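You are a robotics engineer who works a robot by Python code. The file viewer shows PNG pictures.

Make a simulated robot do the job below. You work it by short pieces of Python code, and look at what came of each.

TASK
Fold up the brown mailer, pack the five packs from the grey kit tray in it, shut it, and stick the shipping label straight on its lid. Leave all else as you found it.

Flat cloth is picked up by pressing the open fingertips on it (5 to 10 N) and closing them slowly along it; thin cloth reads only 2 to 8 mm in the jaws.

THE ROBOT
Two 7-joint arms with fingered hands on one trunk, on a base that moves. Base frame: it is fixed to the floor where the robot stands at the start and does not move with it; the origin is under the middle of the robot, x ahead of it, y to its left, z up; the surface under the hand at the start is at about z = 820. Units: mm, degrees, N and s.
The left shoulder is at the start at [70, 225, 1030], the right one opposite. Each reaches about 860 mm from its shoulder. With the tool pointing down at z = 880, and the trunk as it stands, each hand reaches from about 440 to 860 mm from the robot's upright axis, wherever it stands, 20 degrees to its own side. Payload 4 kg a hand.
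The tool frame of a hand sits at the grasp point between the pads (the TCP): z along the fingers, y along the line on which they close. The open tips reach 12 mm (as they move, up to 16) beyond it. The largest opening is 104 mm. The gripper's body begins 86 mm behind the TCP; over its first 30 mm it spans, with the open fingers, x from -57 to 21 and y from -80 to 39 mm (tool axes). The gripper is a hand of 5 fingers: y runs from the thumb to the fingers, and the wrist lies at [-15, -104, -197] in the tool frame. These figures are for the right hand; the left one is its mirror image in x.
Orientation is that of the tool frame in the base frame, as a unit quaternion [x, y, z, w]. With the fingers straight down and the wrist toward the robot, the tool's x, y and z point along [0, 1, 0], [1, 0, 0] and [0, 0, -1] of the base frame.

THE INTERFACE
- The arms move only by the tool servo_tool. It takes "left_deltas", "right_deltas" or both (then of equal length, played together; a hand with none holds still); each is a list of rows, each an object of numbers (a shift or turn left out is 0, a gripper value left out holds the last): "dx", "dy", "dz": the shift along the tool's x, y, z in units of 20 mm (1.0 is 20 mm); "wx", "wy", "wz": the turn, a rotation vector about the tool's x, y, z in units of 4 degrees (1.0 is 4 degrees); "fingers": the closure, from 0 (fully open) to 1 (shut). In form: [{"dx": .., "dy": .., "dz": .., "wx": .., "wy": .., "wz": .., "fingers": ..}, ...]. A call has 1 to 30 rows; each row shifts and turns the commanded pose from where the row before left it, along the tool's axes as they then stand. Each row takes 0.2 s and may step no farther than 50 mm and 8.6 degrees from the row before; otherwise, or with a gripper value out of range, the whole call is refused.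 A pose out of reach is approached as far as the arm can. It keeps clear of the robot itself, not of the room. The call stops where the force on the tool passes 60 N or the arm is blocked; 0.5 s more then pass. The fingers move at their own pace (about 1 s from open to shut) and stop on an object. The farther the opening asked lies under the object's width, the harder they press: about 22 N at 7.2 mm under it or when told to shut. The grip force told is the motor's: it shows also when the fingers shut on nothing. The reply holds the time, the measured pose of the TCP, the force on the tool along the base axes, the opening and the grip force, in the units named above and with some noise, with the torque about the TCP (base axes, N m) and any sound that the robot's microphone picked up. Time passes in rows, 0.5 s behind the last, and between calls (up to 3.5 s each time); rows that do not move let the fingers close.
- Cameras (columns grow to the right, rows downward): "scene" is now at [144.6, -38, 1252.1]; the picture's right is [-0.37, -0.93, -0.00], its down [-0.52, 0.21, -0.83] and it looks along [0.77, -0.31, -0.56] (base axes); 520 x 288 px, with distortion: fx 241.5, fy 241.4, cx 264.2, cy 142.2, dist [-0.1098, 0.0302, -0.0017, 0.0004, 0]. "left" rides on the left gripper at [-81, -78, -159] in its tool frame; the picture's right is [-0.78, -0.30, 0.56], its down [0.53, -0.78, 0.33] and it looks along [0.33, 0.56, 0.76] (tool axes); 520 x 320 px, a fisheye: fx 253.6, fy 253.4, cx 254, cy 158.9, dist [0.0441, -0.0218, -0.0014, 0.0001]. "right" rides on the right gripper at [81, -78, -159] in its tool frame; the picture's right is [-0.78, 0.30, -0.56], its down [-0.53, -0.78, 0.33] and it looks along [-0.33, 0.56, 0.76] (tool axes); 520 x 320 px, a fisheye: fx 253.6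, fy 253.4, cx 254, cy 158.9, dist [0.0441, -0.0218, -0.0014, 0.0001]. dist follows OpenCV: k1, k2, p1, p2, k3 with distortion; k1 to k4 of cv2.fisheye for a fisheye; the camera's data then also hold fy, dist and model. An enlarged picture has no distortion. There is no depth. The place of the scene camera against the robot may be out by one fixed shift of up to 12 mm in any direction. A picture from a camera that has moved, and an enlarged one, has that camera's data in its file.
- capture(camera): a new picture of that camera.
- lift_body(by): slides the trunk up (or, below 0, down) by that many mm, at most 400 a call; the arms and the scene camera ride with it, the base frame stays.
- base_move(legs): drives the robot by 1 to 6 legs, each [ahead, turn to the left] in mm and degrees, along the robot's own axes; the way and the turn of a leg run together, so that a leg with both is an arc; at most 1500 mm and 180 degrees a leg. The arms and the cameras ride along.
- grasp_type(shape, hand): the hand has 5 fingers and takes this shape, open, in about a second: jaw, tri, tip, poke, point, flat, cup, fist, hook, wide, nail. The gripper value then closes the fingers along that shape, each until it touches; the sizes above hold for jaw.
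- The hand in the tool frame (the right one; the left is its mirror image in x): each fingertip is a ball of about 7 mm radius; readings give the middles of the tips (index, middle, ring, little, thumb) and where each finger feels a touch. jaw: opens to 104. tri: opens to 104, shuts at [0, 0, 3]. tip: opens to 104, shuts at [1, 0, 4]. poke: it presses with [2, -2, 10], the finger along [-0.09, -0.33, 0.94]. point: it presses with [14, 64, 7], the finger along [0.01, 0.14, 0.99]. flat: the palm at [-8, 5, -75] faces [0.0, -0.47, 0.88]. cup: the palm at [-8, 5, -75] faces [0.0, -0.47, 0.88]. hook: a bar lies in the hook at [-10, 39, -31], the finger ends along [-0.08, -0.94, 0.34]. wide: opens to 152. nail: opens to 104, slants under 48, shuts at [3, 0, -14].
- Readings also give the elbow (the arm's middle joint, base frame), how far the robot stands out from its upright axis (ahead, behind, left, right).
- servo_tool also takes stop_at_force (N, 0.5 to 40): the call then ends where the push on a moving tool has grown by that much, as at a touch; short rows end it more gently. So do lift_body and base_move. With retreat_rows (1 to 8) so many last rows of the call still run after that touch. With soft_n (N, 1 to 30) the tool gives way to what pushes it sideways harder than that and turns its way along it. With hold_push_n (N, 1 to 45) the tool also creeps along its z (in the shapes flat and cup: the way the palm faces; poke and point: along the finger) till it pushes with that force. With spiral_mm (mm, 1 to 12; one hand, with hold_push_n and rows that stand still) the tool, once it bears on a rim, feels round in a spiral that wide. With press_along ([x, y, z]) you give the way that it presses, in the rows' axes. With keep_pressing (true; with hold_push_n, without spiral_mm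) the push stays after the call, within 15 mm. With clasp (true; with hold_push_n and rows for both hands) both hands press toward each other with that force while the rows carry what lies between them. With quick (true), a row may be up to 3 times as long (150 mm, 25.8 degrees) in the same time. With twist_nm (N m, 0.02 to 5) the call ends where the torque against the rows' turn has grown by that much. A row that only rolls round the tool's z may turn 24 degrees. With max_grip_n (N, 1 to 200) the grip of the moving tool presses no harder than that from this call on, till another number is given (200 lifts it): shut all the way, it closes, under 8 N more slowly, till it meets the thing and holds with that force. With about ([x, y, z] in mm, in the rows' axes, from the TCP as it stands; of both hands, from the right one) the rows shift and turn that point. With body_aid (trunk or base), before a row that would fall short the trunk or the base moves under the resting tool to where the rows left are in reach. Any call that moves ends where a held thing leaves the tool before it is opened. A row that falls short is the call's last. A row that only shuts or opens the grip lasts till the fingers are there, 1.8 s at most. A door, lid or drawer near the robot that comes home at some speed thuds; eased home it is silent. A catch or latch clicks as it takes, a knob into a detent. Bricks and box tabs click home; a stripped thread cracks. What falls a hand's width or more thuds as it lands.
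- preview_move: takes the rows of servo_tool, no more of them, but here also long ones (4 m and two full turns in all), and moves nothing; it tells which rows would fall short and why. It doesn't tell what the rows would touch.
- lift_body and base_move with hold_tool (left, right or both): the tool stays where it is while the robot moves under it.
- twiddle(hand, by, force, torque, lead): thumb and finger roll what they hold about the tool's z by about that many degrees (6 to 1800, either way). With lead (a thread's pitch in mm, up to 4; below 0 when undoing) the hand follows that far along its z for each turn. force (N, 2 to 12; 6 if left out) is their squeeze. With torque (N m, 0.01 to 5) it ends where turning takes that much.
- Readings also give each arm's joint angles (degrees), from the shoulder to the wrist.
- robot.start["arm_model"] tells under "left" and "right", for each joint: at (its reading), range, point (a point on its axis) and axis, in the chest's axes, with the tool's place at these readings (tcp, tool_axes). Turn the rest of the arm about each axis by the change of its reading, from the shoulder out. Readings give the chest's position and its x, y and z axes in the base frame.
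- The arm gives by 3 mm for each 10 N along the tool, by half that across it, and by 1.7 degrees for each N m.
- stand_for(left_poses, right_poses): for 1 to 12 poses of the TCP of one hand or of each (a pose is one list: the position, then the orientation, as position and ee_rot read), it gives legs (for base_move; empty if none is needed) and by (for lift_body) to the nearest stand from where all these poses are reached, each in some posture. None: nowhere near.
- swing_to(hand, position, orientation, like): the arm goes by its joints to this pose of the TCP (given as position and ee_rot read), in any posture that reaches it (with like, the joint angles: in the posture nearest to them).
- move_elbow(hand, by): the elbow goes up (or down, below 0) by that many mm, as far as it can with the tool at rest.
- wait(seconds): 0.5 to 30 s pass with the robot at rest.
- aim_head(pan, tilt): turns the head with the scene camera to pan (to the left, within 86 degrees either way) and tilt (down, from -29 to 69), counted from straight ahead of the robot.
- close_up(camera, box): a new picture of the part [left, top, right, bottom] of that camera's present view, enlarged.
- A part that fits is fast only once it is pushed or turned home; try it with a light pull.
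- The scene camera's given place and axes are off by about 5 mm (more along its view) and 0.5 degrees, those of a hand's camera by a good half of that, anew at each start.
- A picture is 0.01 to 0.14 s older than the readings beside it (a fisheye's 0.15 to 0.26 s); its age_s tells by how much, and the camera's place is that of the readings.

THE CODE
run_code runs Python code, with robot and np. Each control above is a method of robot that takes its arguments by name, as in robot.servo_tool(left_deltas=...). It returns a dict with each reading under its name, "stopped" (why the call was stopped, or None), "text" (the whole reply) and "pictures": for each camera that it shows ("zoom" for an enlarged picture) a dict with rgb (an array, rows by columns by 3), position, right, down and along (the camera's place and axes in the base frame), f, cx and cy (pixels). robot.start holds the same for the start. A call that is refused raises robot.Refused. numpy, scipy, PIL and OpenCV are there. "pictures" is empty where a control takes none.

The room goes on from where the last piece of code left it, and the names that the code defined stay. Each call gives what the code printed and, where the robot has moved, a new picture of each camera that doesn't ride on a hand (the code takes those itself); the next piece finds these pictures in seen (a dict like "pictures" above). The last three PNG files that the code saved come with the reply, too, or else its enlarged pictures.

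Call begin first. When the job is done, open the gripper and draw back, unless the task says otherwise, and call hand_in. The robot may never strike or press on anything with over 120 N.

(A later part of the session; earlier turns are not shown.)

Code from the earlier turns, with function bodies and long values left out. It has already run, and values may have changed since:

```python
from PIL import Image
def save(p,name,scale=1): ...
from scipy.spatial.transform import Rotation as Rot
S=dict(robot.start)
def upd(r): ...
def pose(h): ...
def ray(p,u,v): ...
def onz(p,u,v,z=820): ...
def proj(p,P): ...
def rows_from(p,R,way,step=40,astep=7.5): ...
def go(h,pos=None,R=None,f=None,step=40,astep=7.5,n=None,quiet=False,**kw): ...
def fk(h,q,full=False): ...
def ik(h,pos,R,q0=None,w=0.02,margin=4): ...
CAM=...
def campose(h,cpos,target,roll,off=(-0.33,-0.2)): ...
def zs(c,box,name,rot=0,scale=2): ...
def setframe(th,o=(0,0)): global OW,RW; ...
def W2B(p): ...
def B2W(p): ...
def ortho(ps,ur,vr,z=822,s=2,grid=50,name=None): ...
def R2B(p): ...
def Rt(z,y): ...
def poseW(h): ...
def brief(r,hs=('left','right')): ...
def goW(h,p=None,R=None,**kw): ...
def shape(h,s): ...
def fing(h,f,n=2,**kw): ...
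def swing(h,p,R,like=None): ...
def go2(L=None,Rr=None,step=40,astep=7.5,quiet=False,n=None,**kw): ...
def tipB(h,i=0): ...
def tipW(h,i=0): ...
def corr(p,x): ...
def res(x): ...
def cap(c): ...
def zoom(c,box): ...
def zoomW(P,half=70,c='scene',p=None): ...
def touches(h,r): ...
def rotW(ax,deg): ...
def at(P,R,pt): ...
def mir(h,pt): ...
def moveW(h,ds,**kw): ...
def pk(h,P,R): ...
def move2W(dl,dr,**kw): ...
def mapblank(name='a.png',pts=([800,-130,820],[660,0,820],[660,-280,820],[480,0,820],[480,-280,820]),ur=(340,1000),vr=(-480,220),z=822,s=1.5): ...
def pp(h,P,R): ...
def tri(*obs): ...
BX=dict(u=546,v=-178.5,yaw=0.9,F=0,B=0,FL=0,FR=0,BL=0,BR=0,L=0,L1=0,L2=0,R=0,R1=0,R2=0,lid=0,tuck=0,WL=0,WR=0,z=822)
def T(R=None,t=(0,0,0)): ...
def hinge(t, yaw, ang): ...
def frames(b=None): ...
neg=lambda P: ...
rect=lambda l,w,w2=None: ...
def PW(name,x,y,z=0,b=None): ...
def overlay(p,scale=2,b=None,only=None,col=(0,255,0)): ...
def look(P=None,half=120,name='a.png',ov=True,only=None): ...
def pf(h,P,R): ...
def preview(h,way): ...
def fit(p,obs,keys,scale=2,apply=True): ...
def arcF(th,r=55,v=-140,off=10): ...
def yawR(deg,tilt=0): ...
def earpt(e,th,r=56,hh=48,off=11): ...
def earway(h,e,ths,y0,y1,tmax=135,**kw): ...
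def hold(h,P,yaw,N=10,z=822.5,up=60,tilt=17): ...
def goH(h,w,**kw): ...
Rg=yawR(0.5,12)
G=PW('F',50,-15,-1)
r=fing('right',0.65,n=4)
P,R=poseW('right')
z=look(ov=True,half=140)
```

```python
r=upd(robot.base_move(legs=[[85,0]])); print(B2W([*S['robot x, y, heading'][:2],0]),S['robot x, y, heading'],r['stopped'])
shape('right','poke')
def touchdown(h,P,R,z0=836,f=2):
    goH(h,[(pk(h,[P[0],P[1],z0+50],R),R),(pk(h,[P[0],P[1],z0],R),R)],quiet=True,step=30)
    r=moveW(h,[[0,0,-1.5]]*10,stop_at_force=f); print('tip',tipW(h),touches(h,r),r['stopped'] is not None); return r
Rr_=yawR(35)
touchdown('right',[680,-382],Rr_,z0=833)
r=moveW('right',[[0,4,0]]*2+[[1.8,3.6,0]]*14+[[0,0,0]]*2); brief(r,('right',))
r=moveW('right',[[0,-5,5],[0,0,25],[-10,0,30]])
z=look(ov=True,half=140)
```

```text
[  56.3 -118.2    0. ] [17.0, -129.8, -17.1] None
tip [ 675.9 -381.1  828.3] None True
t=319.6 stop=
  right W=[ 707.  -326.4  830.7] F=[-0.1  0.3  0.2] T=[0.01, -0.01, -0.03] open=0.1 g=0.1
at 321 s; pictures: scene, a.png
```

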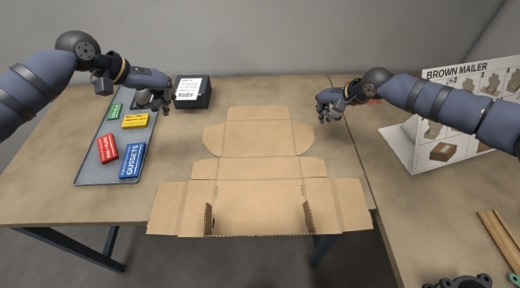

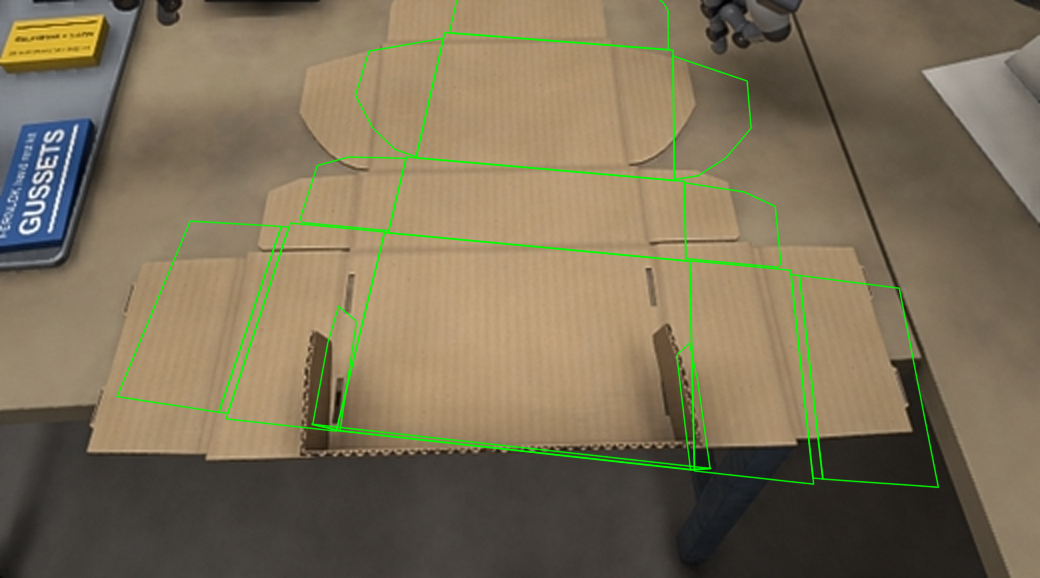

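```python
fit(z,[('L2',76,74,88,452),('L2',76,-74,143,264),('R2',76,-74,911,431),('R2',76,74,855,247),('WL',69,-122,307,67),('lid',155,112,385,45)],['u','v','yaw'])
upd(robot.aim_head(pan=0,tilt=52))
def cage(th,r=180,b=140,tilt=30,lag=0,n=0):
    """left jaw pose round the left wing, for a back wall angle th"""
    f=frames(dict(BX,B=th,lid=0))['B']; f2=frames(dict(BX,B=th-lag,lid=0))['B']
    t=np.radians(tilt); A=f2[:3,:3]
    R=Rt(A@[0,-np.cos(t),-np.sin(t)],A@[0,0,-1])
    return (f@[r,b,n,1])[:3],R
q=None
for th,lag in [(10,10),(30,10),(50,10),(70,10),(90,15),(110,25),(135,40)]:
    P,R=cage(th,lag=lag); q,e,a=ik('left',W2B(P),RW*R,q); pts=fk('left',q,True)[2]
    print(th,P,q,round(e,1),round(a,1),'el',B2W(pts[3]),'wr',B2W(pts[5]),'cam',P+R.apply(CAM['left']['p']))
```

```text
{'u': 463.5, 'v': -128.7, 'yaw': -1.7} res [-1.2  0.8 -0.6 -2.1  2.7  0.7 -0.5 -0.8  1.   1.5 -1.7 -2.6]
10 [725.3   3.6 853.3] [ 68.6  19.4 -76.5  38.7  95.7 -72.7 100.3] 0.0 0.0 el [ 420.7  197.5 1112.3] wr [ 713.9  122.5 1042.2] cam [ 809.2   99.8 1000.3]
30 [703.9   4.2 912. ] [ 65.2  38.2 -74.5  77.7  80.8 -56.8 117.8] 0.0 0.0 el [ 370.4  294.6 1115.1] wr [ 628.8  125.1 1084.5] cam [ 732.7  102.1 1077.9]
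50 [663.8   5.4 959.9] [ 57.   50.2 -69.3 102.9  55.8 -45.5 133.5] 0.0 0.0 el [ 314.2  346.6 1107. ] wr [ 534.4  127.9 1095. ] cam [ 634.2  105.  1124.6]
70 [609.7   7.  991.1] [ 36.9  57.  -56.7 120.5  21.1 -38.3 148.4] 0.0 0.0 el [ 246.2  371.6 1075.6] wr [ 442.1  130.6 1072.7] cam [ 525.8  108.3 1134.8]
90 [ 548.1    8.9 1002. ] [  9.5  56.8 -39.9 130.1 -11.3 -31.8 157.8] 0.0 0.0 el [ 167.4  372.3 1037.9] wr [ 365.3  132.9 1036.5] cam [ 430.   111.1 1118.3]
110 [486.6  10.7 991.1] [-19.6  45.1 -20.5 133.  -34.1 -17.8 156.8] 0.0 0.0 el [ 59.3 330.3 993.6] wr [300.6 134.8 992.7] cam [ 350.1  113.5 1084.7]
135 [420.9  12.6 949.3] [-39.6  18.4  -4.2 125.7 -36.4  15.7 135.6] 0.0 0.0 el [-61.4 202.9 969.8] wr [237.5 136.7 917.9] cam [ 270.3  115.8 1017.2]
at 322 s; pictures: scene
```

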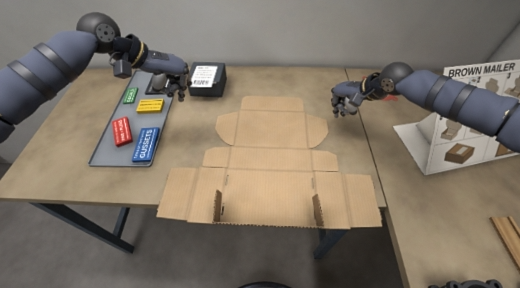

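```python
shape('left','jaw'); fing('left',0.62); print(S['left_opening'],S['left_fingertips'])
P,R=cage(12,b=140+75,lag=12)
goH('left',[(P+[-60,20,90],R)]); print(S['left_joint angles'])
Rr_=yawR(75,15); Q=PW('R',55,-67,0); print(Q, PW('R',55,67,0))
Q=min([PW('R',55,-67,0),PW('R',55,67,0)],key=lambda x:x[0])
goH('right',[([560,-340,940],yawR(55,8)),(pk('right',Q+[0,0,70],Rr_),Rr_),(pk('right',Q+[0,0,12],Rr_),Rr_)],step=25)
for i in range(4):
    r=moveW('right',[[0.15*i,0,-1.5]]*3+[[0,0,0]]*2); print(tipW('right'),RW.inv().apply(r['right_wrist_force']),touches('right',r))
z=look([600,-128,850],ov=False,half=140)
save(cap('left'),'b.png',2)
```

```text
40.0 [[-5.9, 27.1, 3.8], [11.5, 27.2, 4.4], [27.4, 28.0, 0.5], [42.7, 29.9, -12.3], [0.8, -27.7, 3.0]]
t=329.2 stop=
  left W=[666.4  98.4 950.1] F=[-0.  -0.5  0.4] T=[-0.03, 0.01, 0.03] open=40.3 g=0.1
[71.7, 44.2, -73.3, 69.9, 98.1, -80.7, 109.4]
[ 391.2 -305.1  822. ] [ 525.2 -309.1  822. ]
t=333.0 stop=
  right W=[ 392.8 -305.6  838.5] F=[-0.  -0.5  0. ] T=[-0.0, -0.03, -0.02] open=0.1 g=0.1
[ 392.6 -304.   832.9] [ 0.6 -0.1  0.1] None
[ 392.6 -304.9  829. ] [-0.4  1.2  2.7] right_touch: [[5.5, 4.0, 11.2], -, -, -, -]
[ 392.2 -305.2  824.1] [-0.9 -0.7  4. ] right_touch: [[-1.9, 3.2, 10.3], -, -, -, -]
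[ 392.8 -305.   819.6] [-1.8  0.9  3.3] right_touch: [[-3.4, 4.1, 9.9], -, -, -, -]
at 338 s; pictures: scene, a.png, b.png
```

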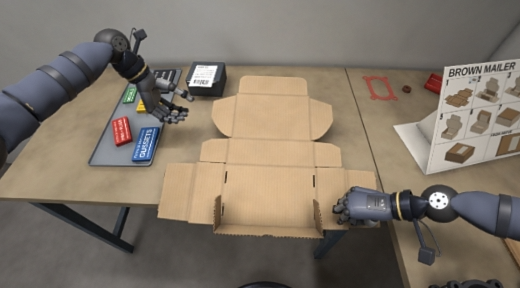

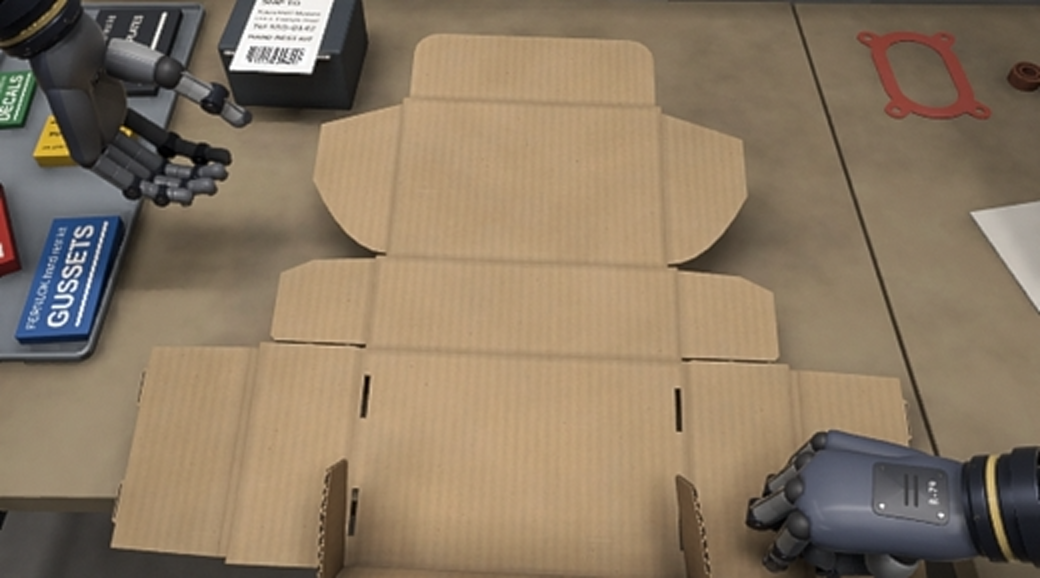

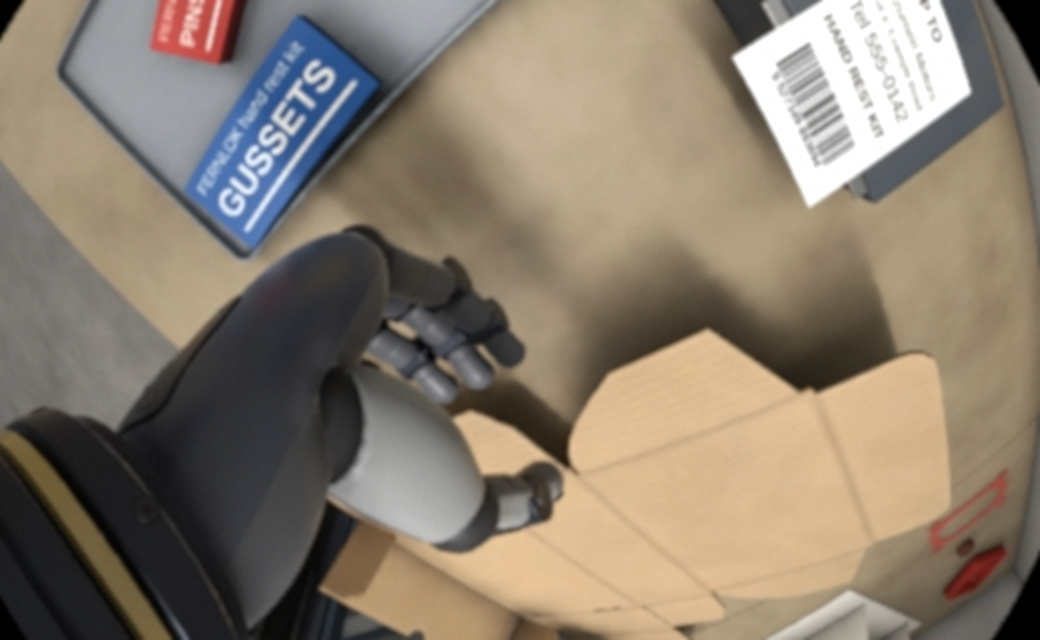

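```python
pl_=cap('left')
c1=B2W(tri((z,160.3,61.8),(pl_,353.8,164.3))); c2=B2W(tri((z,156.8,90.5),(pl_,305,187))); print(c1,c2)
P,R=cage(12,b=140+75,lag=12); zw=(c1[2]+c2[2])/2
Pw=np.array([c1[0]-16,c1[1]+35,zw+2])
print(Pw, 'lowest finger z', Pw[2]+R.apply([0,27+8,4])[2], Pw[2]+R.apply([0,55,-40])[2])
```

```text
[737.7  44.1 899.7] [682.4  44.1 886.5]
[721.7  79.1 895.1] lowest finger z 862.8018963810035 867.4813883053148
at 338 s; pictures: none, as the robot has not moved
```

```python
goH('left',[(Pw,R),(Pw+[0,-72,0],R)],step=15)
r=moveW('right',[[0,0,3]]*7); 
Q=PW('base',52,-15,0)
goH('right',[(pk('right',[395,-305,930],Rr_),Rr_),(pk('right',[Q[0],Q[1]-40,950],yawR(80,17)),yawR(80,17))],quiet=True)
z=look([600,-128,850],ov=True,half=140,only=['base','F','L2','R2'])
```

```text
t=340.6 stop=
  left W=[721.6   5.7 894.7] F=[-0.7 -0.1 -1.1] T=[0.02, -0.02, 0.02] open=40.4 g=0.1
  | right_touch: [[-2.5, 3.0, 10.7], -, -, -, -]
at 345 s; pictures: scene, a.png
```

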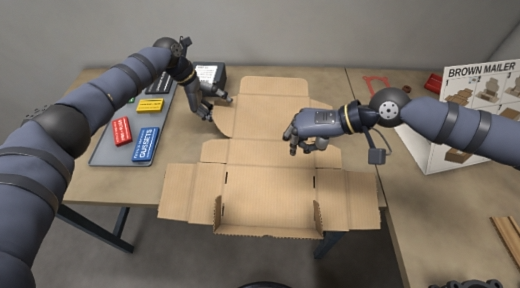

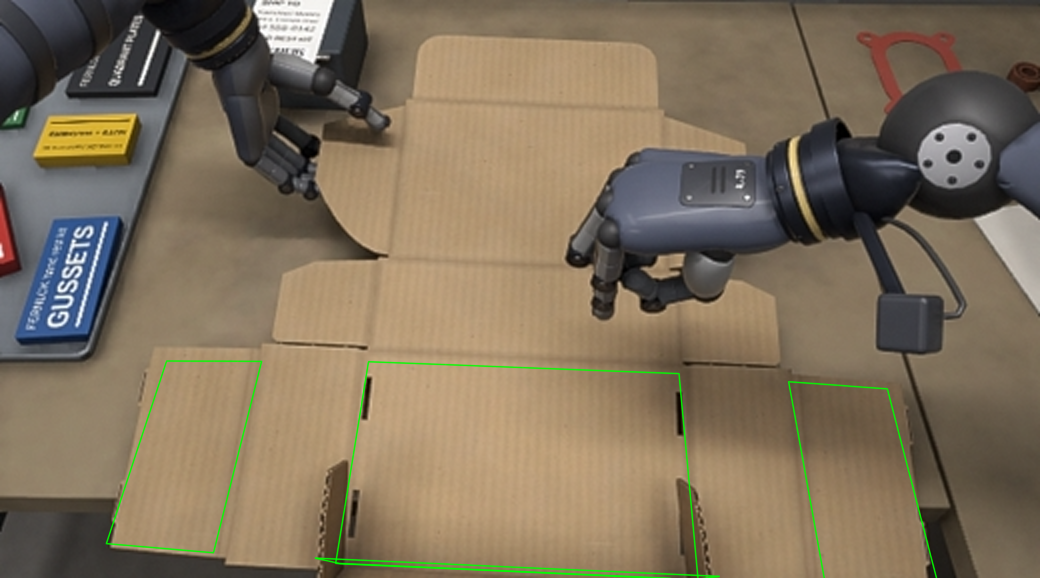

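```python
Q=PW('base',25,0,0)
goH('right',[(pk('right',[Q[0],Q[1],870],yawR(85,17)),yawR(85,17))],quiet=True)
goH('right',[(pk('right',[Q[0],Q[1],834],yawR(85,17)),yawR(85,17))],step=6,quiet=True)
hold('right',Q,85,N=14,up=4)
print(tipW('left',1),S['left_fingertips'][1])
MID=np.array([11.5,27.2,4.4])
def cage2(th,lag,r=168,b=140):
    P,R=cage(th,r=r,b=b,lag=lag,n=-10); return (at(P,R,MID),R)
print(cage2(20,12)[0],poseW('left')[0])
for seg in ([22,30],[40,50],[60,70,78]):
    goH('left',[cage2(t,12) for t in seg],step=10,quiet=True); r=upd(robot.wait(seconds=0.5)); brief(r)
z=look([560,-128,900],ov=False,half=170)
```

```text
t=350.0 stop=
  right W=[ 490.6 -130.1  832.7] F=[-0.1 -2.6 13.1] T=[0.07, 0.07, 0.01] open=0.1 g=0.1
  | left_touch: [-, -, -, [44.3, 26.4, -14.3], -]
  | right_touch: [[4.6, 2.3, 10.5], -, -, -, -]
[711.9  16.9 869.1] [11.5, 27.2, 4.4]
[716.8  -6.  897.2] [723.1   6.9 894.9]
t=352.0 stop=
  left W=[698.5  -4.5 926.1] F=[ 2.1  1.  -1.6] T=[0.04, -0.07, -0.08] open=40.3 g=0.0
  right W=[ 491.9 -127.4  832.9] F=[-0.2 -0.3 13.4] T=[0.01, 0.1, 0.03] open=0.1 g=0.2
  | left_touch: [-, -, [29.8, 21.2, 0.4], [43.1, 24.1, -11.4], -]
  | right_touch: [[4.6, 0.1, 8.4], -, -, -, -]
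t=354.6 stop=
  left W=[657.4  -5.1 971.2] F=[ 1.1  3.  -1.6] T=[0.03, -0.04, -0.03] open=40.9 g=0.0
  right W=[ 491.4 -130.3  833. ] F=[-0.8 -5.7 14.2] T=[0.03, 0.08, 0.03] open=0.1 g=0.0
  | left_touch: [-, [11.9, 21.1, 4.0], [28.4, 21.8, 0.7], -, -]
  | right_touch: [[4.8, 2.1, 10.2], -, -, -, -]
t=357.8 stop=
  left W=[ 574.9   -0.7 1006.1] F=[2.4 2.7 0.1] T=[0.05, -0.06, -0.01] open=40.7 g=0.0
  right W=[ 491.1 -128.2  831.4] F=[ 0.  -2.  11.5] T=[0.08, 0.06, -0.01] open=0.1 g=0.1
  | left_touch: [-, [12.0, 19.3, 3.8], [28.3, 21.8, 1.4], -, -]
  | right_touch: [[5.5, 0.9, 9.9], -, -, -, -]
at 358 s; pictures: scene, a.png
```

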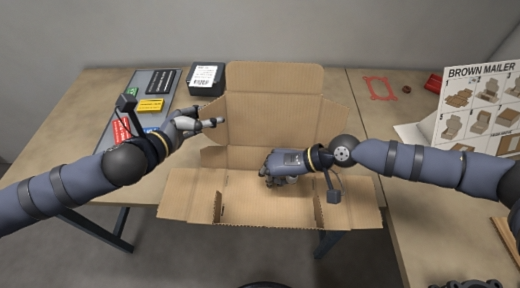

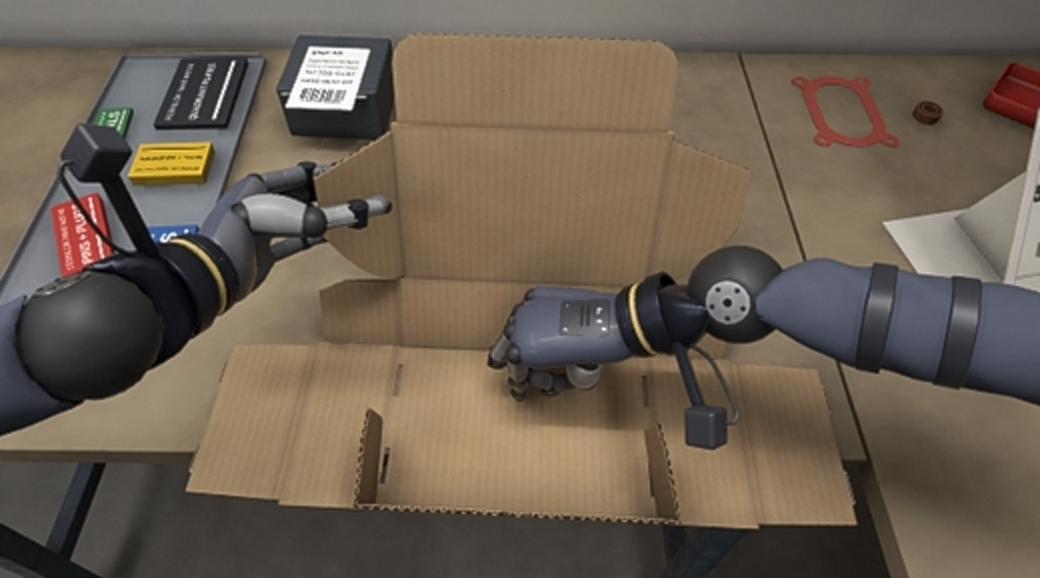

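```python
fit(z,[('L2',76,74,187,491),('L2',76,-74,233,346),('R2',76,-74,855,525),('R2',76,74,820,371)],['u','v','yaw'])
fit(z,[('lid',0,112,400,278),('lid',155,112,392,123),('lid',155,-112,675,132),('BL',75,-60,320,289)],['B','lid'])
Bm,lm=BX['B'],BX['lid']
goH('left',[cage2(t,12) for t in (65,52,42)],step=10)
z=look([560,-128,900],ov=True,half=170,only=['base','L2','R2'])
```

```text
{'u': 458.9, 'v': -128.7, 'yaw': -2.0} res [-2.1  1.   1.5 -2.1  2.7  1.1 -2.2 -1.5]
{'B': 67.0, 'lid': 6.4} res [ 5.2  0.1 -0.7 -0.1 -1.7  0.4 -1.4  1.5]
t=361.6 stop=
  left W=[671.   -7.3 953.1] F=[-0.3  0.4  0. ] T=[0.02, -0.03, 0.0] open=40.3 g=0.0
  | left_touch: [-, -, -, [42.6, 24.5, -12.8], -]
  | right_touch: [[5.7, 3.9, 11.0], -, -, -, -]
at 362 s; pictures: scene, a.png
```

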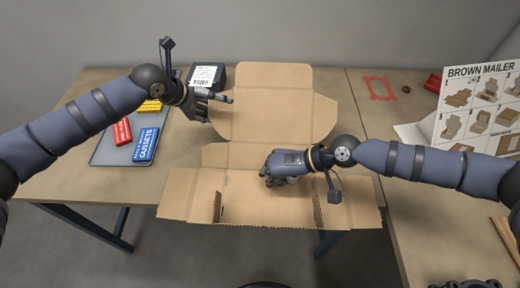

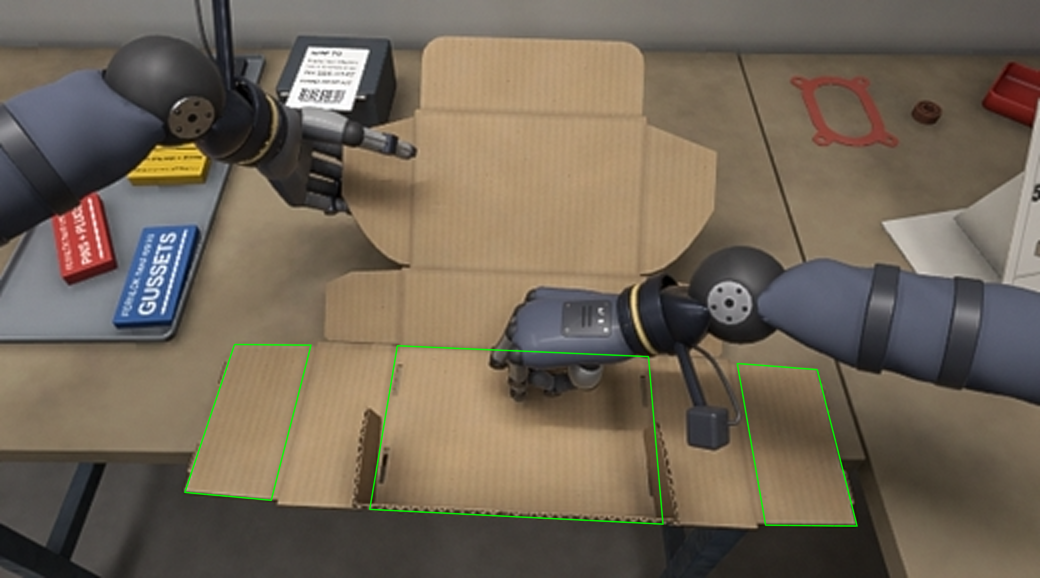

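```python
goH('left',[cage2(37,12)],step=10,quiet=True)
P,R=poseW('left'); goH('left',[(P+[0,70,0],R)],step=15); fing('left',0.35)
z=look([560,-128,900],ov=False,half=170)
```

```text
t=364.0 stop=
  left W=[684.   64.7 942.7] F=[-1.2  0.1  0. ] T=[-0.03, 0.01, 0.01] open=40.3 g=0.0
  | right_touch: [[5.2, 3.8, 10.8], -, -, -, -]
at 365 s; pictures: scene, a.png
```

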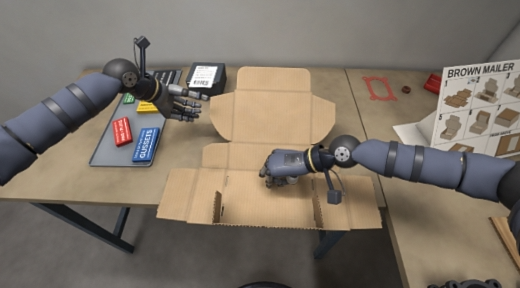

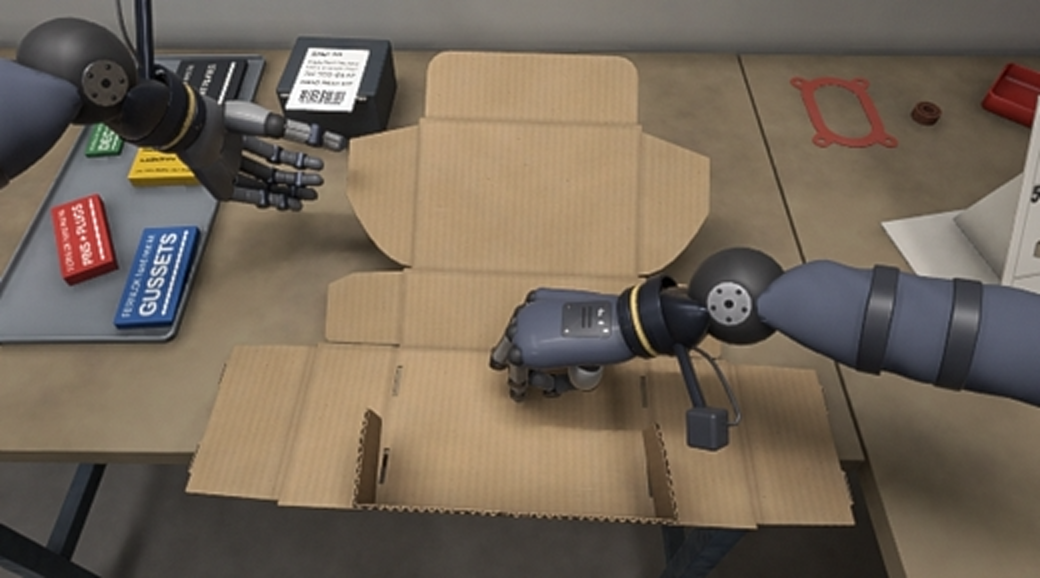

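```python
fit(z,[('lid',0,112,409,268),('lid',155,112,420,117),('lid',155,-112,642,124),('BL',75,-60,329,283),('WR',69,122,710,158)],['B','lid'])
th0=BX['B']+BX['lid']*0.7
MID=np.array(S['left_fingertips'][1]); print(MID)
def cage3(th,lag,r=272,b=82,n=-10,mid=None):
    P,R=cage(th,r=r,b=b,lag=lag,n=n); return (at(P,R,MID if mid is None else mid),R)
MID2=np.array([11.5,27.2,4.4])
q=None
for th,lag in [(th0,10),(60,10),(80,15),(100,25),(120,40),(143,60)]:
    P,R=cage3(th,lag,mid=MID2); q,e,a=ik('left',W2B(P),RW*R,q); pts=fk('left',q,True)[2]
    print(th,P,q,round(e,1),round(a,1),'el',B2W(pts[3]),'wr',B2W(pts[5]),'cam',P+R.apply(CAM['left']['p']))
```

```text
{'B': 37.6, 'lid': -7.0} res [ 2.6  0.3  0.6 -0.   0.1  0.2 -1.6 -0.4  1.   0.4]
[10.7 41.6  4. ]
32.7 [776.7 -67.5 988.7] [ 73.3  21.3 -69.   59.   78.7 -63.8 114.7] 0.0 0.0 el [ 425.   208.2 1141.4] wr [ 694.1   54.  1157.3] cam [ 798.1   30.5 1155.6]
60 [ 674.1  -64.  1077.9] [ 61.2  40.8 -59.9 109.   46.  -58.8 140.3] 0.0 0.0 el [ 354.4  307.5 1108. ] wr [ 524.    59.9 1188. ] cam [ 617.    36.8 1234.5]
80 [ 580.4  -60.7 1109.4] [ 49.8  48.9 -55.8 133.4  23.  -60.8 151.9] 0.0 0.0 el [ 302.7  342.1 1085.2] wr [ 407.1   64.  1175.8] cam [ 484.9   41.4 1245. ]
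100 [ 482.6  -57.3 1109.4] [  0.   26.  -15.6 140.   28.1 -45.4 101.3] 34.0 10.8 el [141.1 242.1 925.6] wr [ 349.5   94.4 1102.3] cam [ 365.1   45.6 1225.7]
120 [ 391.3  -54.1 1078.4] [-40.2  -2.6  -6.2 140.   80.7 -27.   13.8] 40.6 17.2 el [-73.7  82.1 959.6] wr [234.8  73.5 994.5] cam [ 264.    49.1 1183.7]
143 [ 306.6  -51.1 1008.2] [-62.   16.  -15.5 140.  160.  -14.3 -72.9] 18.0 7.6 el [-150.   184.2 1057.4] wr [125.4  70.8 969.1] cam [ 174.1   52.3 1106.6]
at 365 s; pictures: none, as the robot has not moved
```

```python
r=upd(robot.lift_body(by=125,hold_tool='both')); brief(r); print(S['chest position'],B2W(S['right_elbow']))
q=None
for th,lag in [(th0,10),(60,15),(80,25),(100,35),(120,50),(143,65)]:
    P,R=cage3(th,lag,mid=MID2); q,e,a=ik('left',W2B(P),RW*R,q); pts=fk('left',q,True)[2]
    print(th,P,q,round(e,1),round(a,1),'el',B2W(pts[3]),'wr',B2W(pts[5]),'cam',P+R.apply(CAM['left']['p']))
```

```text
t=368.0 stop=
  left W=[684.   64.9 942.7] F=[ 0.2 -0.5 -0.5] T=[-0.04, 0.02, 0.01] open=65.4 g=0.1
  right W=[ 490.4 -129.6  832.2] F=[-1.  -5.6 15.1] T=[0.05, 0.08, 0.03] open=0.1 g=0.1
  | right_touch: [[4.7, 4.6, 11.2], -, -, -, -]
[14.7, -135.9, 1345.2] [ 324.3 -507.3 1134.9]
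32.7 [776.7 -67.5 988.7] [ 64.3  16.2 -70.7  46.7  78.9 -52.3 104.9] 0.0 0.0 el [ 415.3  179.1 1212.4] wr [ 694.1   53.9 1157.3] cam [ 798.1   30.5 1155.6]
60 [ 676.4  -64.  1078.9] [ 47.9  37.1 -58.9 100.6  40.7 -51.3 134.9] 0.0 0.0 el [ 330.4  289.8 1170.3] wr [ 536.4   59.5 1202. ] cam [ 633.1   36.2 1240.2]
80 [ 584.4  -60.8 1112.3] [ 35.   45.2 -54.1 124.4  20.9 -54.5 146.2] 0.0 0.0 el [ 269.7  326.3 1152.8] wr [ 425.3   63.3 1208.5] cam [ 513.9   40.4 1263. ]
100 [ 486.   -57.4 1112.9] [ 12.2  49.7 -50.1 140.   -7.2 -51.5 152.6] 1.7 0.4 el [ 180.3  344.  1128.5] wr [ 314.2   68.  1176.9] cam [ 390.5   44.7 1248.5]
120 [ 394.4  -54.2 1082.2] [-27.6  41.2 -34.2 140.  -38.8 -29.  152.9] 10.4 3.9 el [  16.6  308.8 1111.1] wr [ 218.7   73.  1108.5] cam [ 287.4   48.3 1208.6]
143 [ 308.   -51.2 1010.3] [-58.9  12.6 -13.1 129.1 -42.1  11.5 129.8] 0.0 0.0 el [-144.2  165.3 1161.5] wr [ 124.3   73.9 1035. ] cam [ 184.5   51.9 1120.1]
at 368 s; pictures: scene
```

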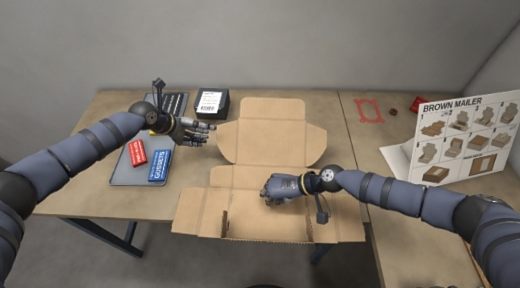

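```python
def cage3(th,r=272,b=82,n=-10,mid=None):
    lag=np.interp(th,[35,80,143],[10,20,55]); tilt=np.interp(th,[35,85],[25,-8])
    P,R=cage(th,r=r,b=b,lag=lag,n=n,tilt=tilt); return (at(P,R,MID2 if mid is None else mid),R)
q=None
for th in [th0,60,80,100,120,143]:
    P,R=cage3(th); q,e,a=ik('left',W2B(P),RW*R,q); pts=fk('left',q,True)[2]
    print(th,P,q,round(e,1),round(a,1),'el',B2W(pts[3]),'wr',B2W(pts[5]))
P,R=cage3(th0-0.5)
goH('left',[(P+[0,135,0],R),(P+[0,60,0],R)],step=20)
z=look([600,-128,900],ov=True,half=150,only=['tuck','lid','base']); save(cap('left'),'b.png',2)
```

```text
32.7 [776.5 -65.3 989.4] [ 62.9  15.9 -67.   43.3  84.8 -52.2  96.3] 0.0 0.0 el [ 412.7  178.  1206.2] wr [ 698.7   72.1 1147.8]
60 [ 675.7  -53.9 1080.3] [ 47.5  40.  -58.   87.2  88.1 -35.5  91. ] 0.0 0.0 el [ 321.9  303.5 1175.7] wr [ 578.7  129.2 1164.3]
80 [ 582.1  -44.3 1111.5] [ 26.7  45.2 -40.1 101.1 106.3 -33.8  57.5] 0.0 0.0 el [ 242.5  328.2 1136.9] wr [ 505.7  163.5 1142.4]
100 [ 484.7  -39.4 1111.8] [  6.   50.2 -29.  116.  112.2 -29.7  40.5] 0.0 0.0 el [ 160.2  349.2 1129.9] wr [ 415.9  172.9 1125.2]
120 [ 392.   -36.2 1079.4] [-20.9  44.3 -14.3 123.3 117.  -32.2  14.2] 0.0 0.0 el [  52.8  327.4 1114.7] wr [ 321.9  176.2 1080.8]
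143 [ 305.5  -33.1 1006.1] [-38.2  29.2  -6.3 115.  124.4 -48.  -21.4] 0.0 0.0 el [ -42.2  258.3 1105.9] wr [236.5 179.2 993.8]
t=371.1 stop=
  left W=[775.8  -6.8 988.1] F=[ 0.2 -0.4 -0.5] T=[0.01, 0.0, -0.01] open=65.4 g=0.1
  | right_touch: [[4.8, 3.5, 10.4], -, -, -, -]
at 371 s; pictures: scene, a.png, b.png
```

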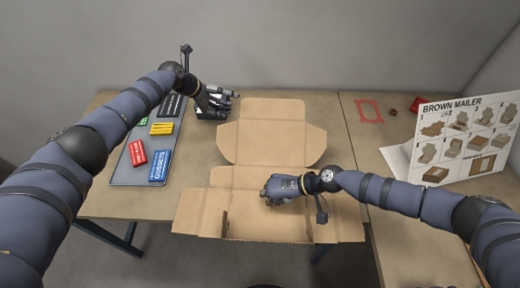

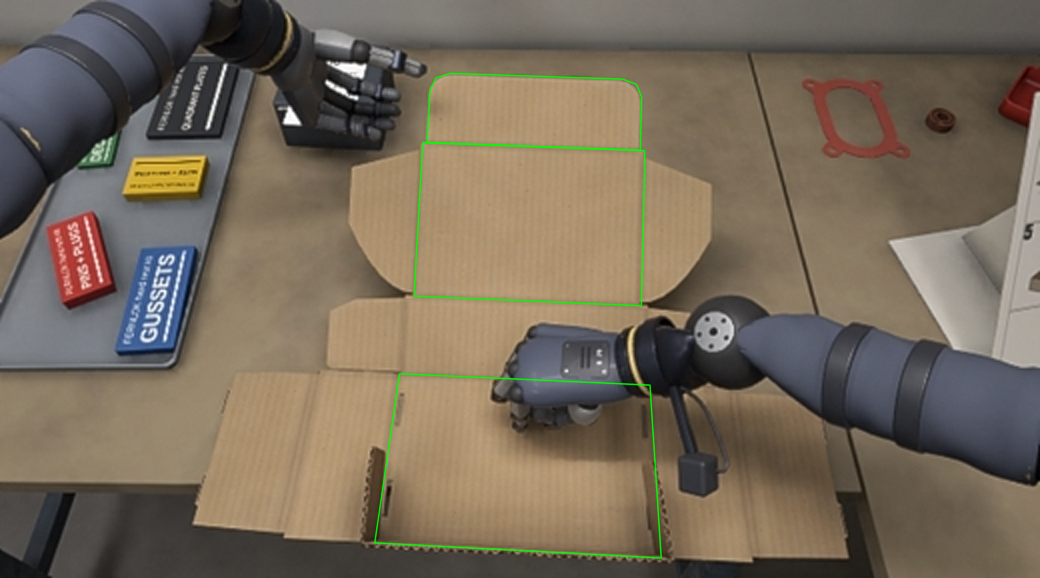

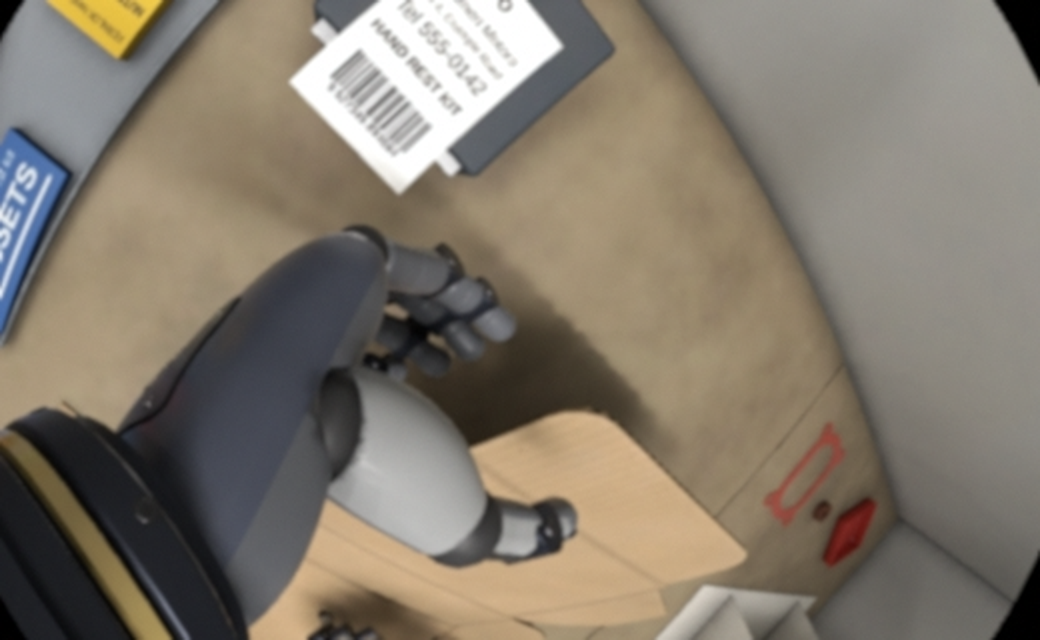

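```python
P,R=cage3(th0-0.5,b=75)
goH('left',[(P,R)],step=15,quiet=True); r=fing('left',0.62)
Q=PW('base',25,-246,0); print(Q)
Pr,Rr_=poseW('right')
goH('right',[(Pr+[-5,0,30],Rr_),(Pr+[-15,-30,110],Rr_),(pk('right',[Q[0],Q[1],930],yawR(75,17)),yawR(75,17))],quiet=True,step=30)
hold('right',Q,75,N=16,up=40); print(B2W(S['right_elbow']))
for seg in ([40,50,60],[70,80,90],[100,110,118]):
    goH('left',[cage3(t,b=75) for t in seg],step=14,quiet=True); r=upd(robot.wait(seconds=0.5)); brief(r)
z=look([480,-128,900],ov=True,half=170,only=['L2','base'])
```

```text
[ 475.3 -375.4  822. ]
t=379.8 stop=
  right W=[ 475.3 -374.1  832.4] F=[-0.7 -2.1 14.8] T=[0.11, 0.04, -0.01] open=0.1 g=0.0
  | right_touch: [[4.9, 2.4, 10.2], -, -, -, -]
[ 225.7 -619.4 1180.6]
t=383.2 stop=
  left W=[ 675.7  -61.1 1081.4] F=[-0.   0.1 -0.8] T=[0.01, -0.05, 0.0] open=39.3 g=0.1
  right W=[ 474.4 -375.8  831.2] F=[-2.8 -4.6 15.6] T=[0.1, 0.03, 0.04] open=0.1 g=0.0
  | left_touch: [-, -, -, [44.5, 24.2, -13.1], -]
  | right_touch: [[3.6, 4.5, 10.8], -, -, -, -]
t=386.6 stop=
  left W=[ 533.   -46.  1113.1] F=[ 0.7  0.7 -0.5] T=[-0.01, -0.03, -0.02] open=39.3 g=0.1
  right W=[ 476.2 -375.8  830. ] F=[-0.8 -1.1 16.2] T=[0.18, -0.0, 0.0] open=0.1 g=0.2
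  | left_touch: [-, -, -, [45.5, 24.0, -10.8], -]
  | right_touch: [[3.7, 8.4, 11.2], -, -, -, -]
t=390.0 stop=
  left W=[ 401.6  -44.4 1085. ] F=[ 0.2 -0.3  0.8] T=[-0.01, -0.03, 0.03] open=39.3 g=0.1
  right W=[ 476.4 -375.4  830. ] F=[-0.1 -0.9 16.3] T=[0.17, 0.05, 0.01] open=0.1 g=0.1
  | left_touch: [-, -, -, [44.9, 25.5, -12.4], -]
  | right_touch: [[4.0, 7.8, 11.3], -, -, -, -]
at 390 s; pictures: scene, a.png
```

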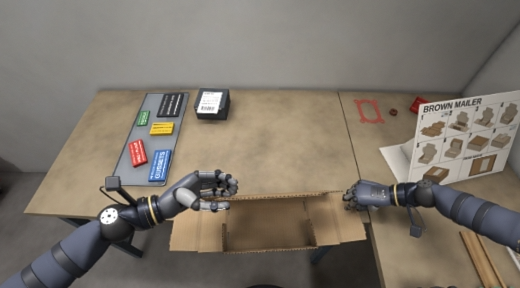

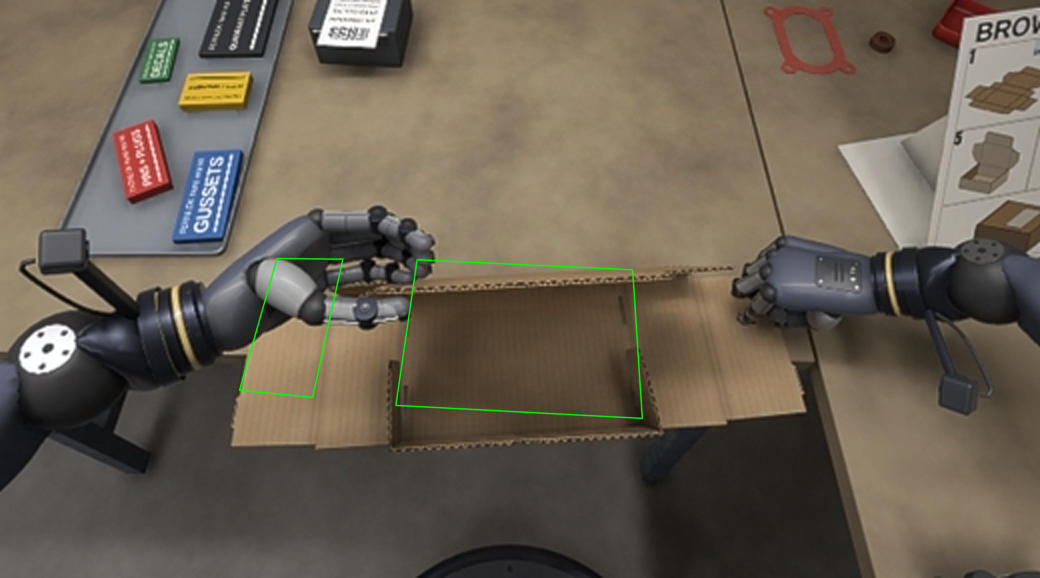

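```python
fit(z,[('L2',76,74,231,444),('L',79,81,316,449),('R2',76,-74,805,411),('R',79,-81,727,425)],['u','v','yaw'])
C=PW('base',80.5,0); t=tipW('left',3); n=Rot.from_euler('z',BX['yaw'],degrees=True).inv().apply(t-C)
print(C,t,n,np.degrees(np.arctan2(n[2],n[0])),np.hypot(n[0],n[2]))
BX.update(B=110,lid=5)
Image.fromarray(overlay(z)).save('a.png')
save(cap('left'),'b.png',2); save(cap('right'),'c.png',2)
```

```text
{'u': 436.5, 'v': -125.4, 'yaw': 4.0} res [-0.6  1.  -1.  -1.2  1.6  0.7 -0.  -1.2]
[ 516.8 -119.8  822. ] [ 421.5  -36.6 1036.2] [-89.2  89.6 214.2] 112.61328700622161 232.05647108199037
at 390 s; pictures: a.png, b.png, c.png
```

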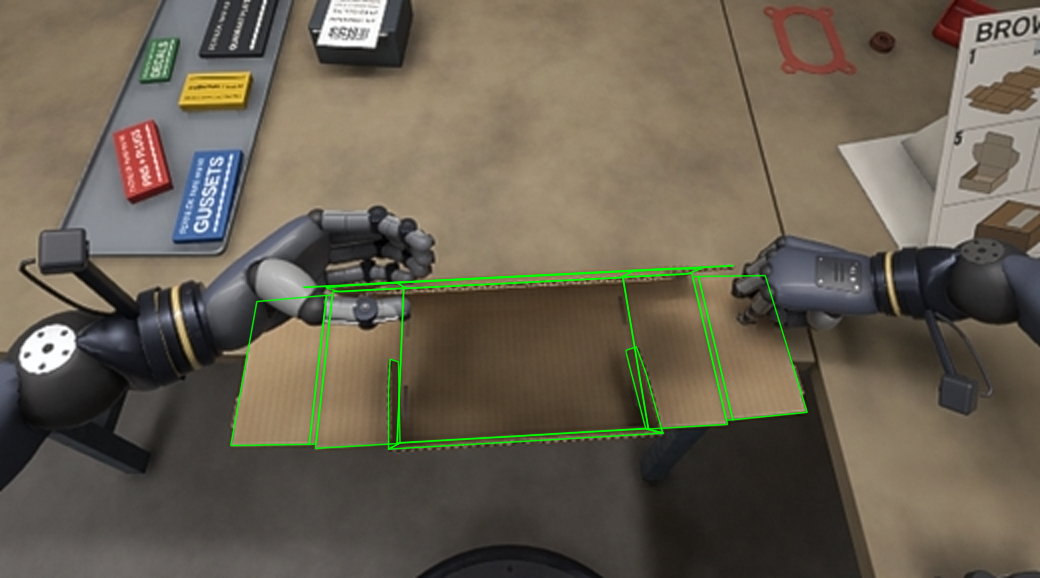

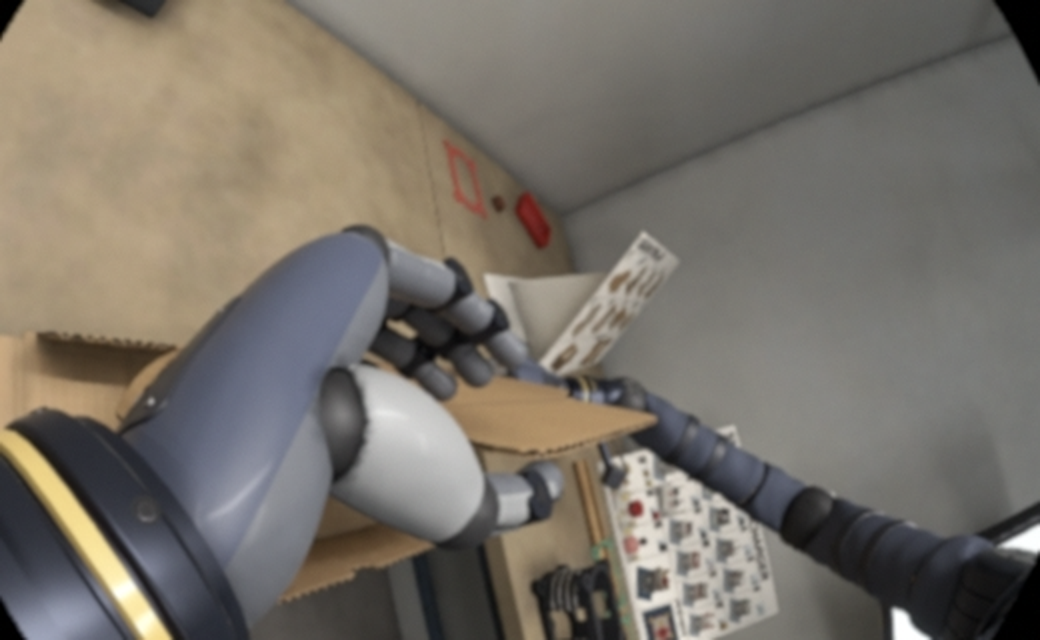

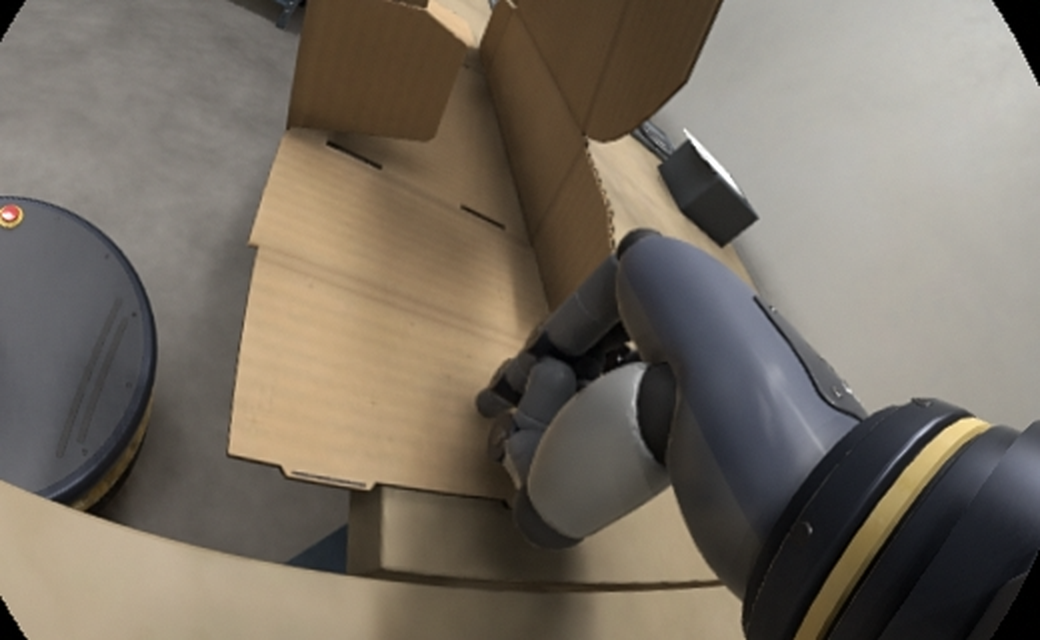

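```python
LIT=np.array([42.7,29.9,-12.3]); P0,R0=poseW('left')
def cage4(th,r=242,b=88):
    f=frames(dict(BX,B=th))['B']; ax=f[:3,1]
    R=Rot.from_rotvec(-ax*np.radians((th-115)*0.7))*R0
    return (at((f@[r,b,-9,1])[:3],R,LIT),R)
print(P0,cage4(115)[0])
goH('left',[cage4(t) for t in (116,121,126)],step=8); 
z=look([480,-128,900],ov=True,half=170,only=['L2','base','R2'])
```

```text
[ 401.6  -44.4 1085. ] [ 395.7  -45.5 1093.9]
t=393.0 stop=
  left W=[ 346.6  -51.2 1070.2] F=[ 0.3  1.  -0.3] T=[0.0, -0.07, -0.01] open=39.3 g=0.0
  | left_touch: [-, -, -, [45.6, 25.5, -10.6], -]
  | right_touch: [[4.5, 7.4, 11.3], -, -, -, -]
at 393 s; pictures: scene, a.png
```

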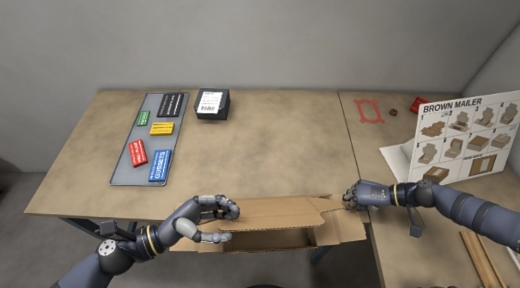

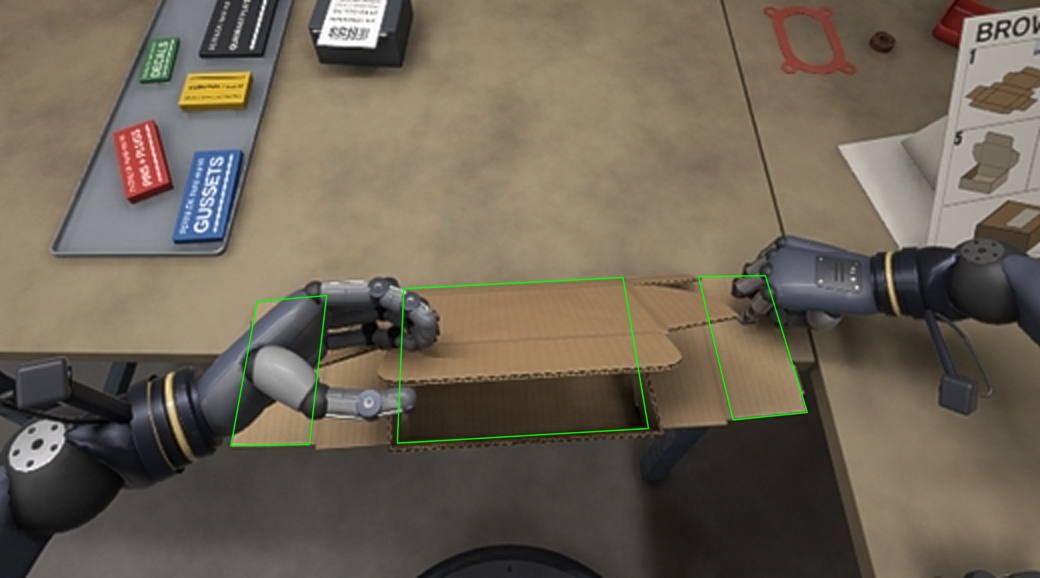

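```python
goH('left',[cage4(t) for t in (130,134,138)],step=8); 
z1=look([450,-128,900],ov=True,half=170,only=['L2','base','R2'],name='a.png')
goH('left',[cage4(t) for t in (130,120,110,100,92,86)],step=12)
z=look([480,-128,900],ov=True,half=170,only=['L2','base','R2'],name='b.png')
```

```text
t=395.3 stop=
  left W=[ 303.6  -51.8 1032.4] F=[-0.5  0.9  0.6] T=[-0.02, -0.05, -0.04] open=39.3 g=0.0
  | left_touch: [-, -, -, [45.4, 25.9, -10.6], -]
  | right_touch: [[4.4, 8.1, 11.2], -, -, -, -]
t=401.0 stop=
  left W=[ 534.2  -37.4 1114.3] F=[ 0.1  0.6 -0.1] T=[-0.02, -0.02, -0.02] open=39.3 g=0.1
  | right_touch: [[4.1, 6.9, 10.5], -, -, -, -]
at 401 s; pictures: scene, a.png, b.png
```

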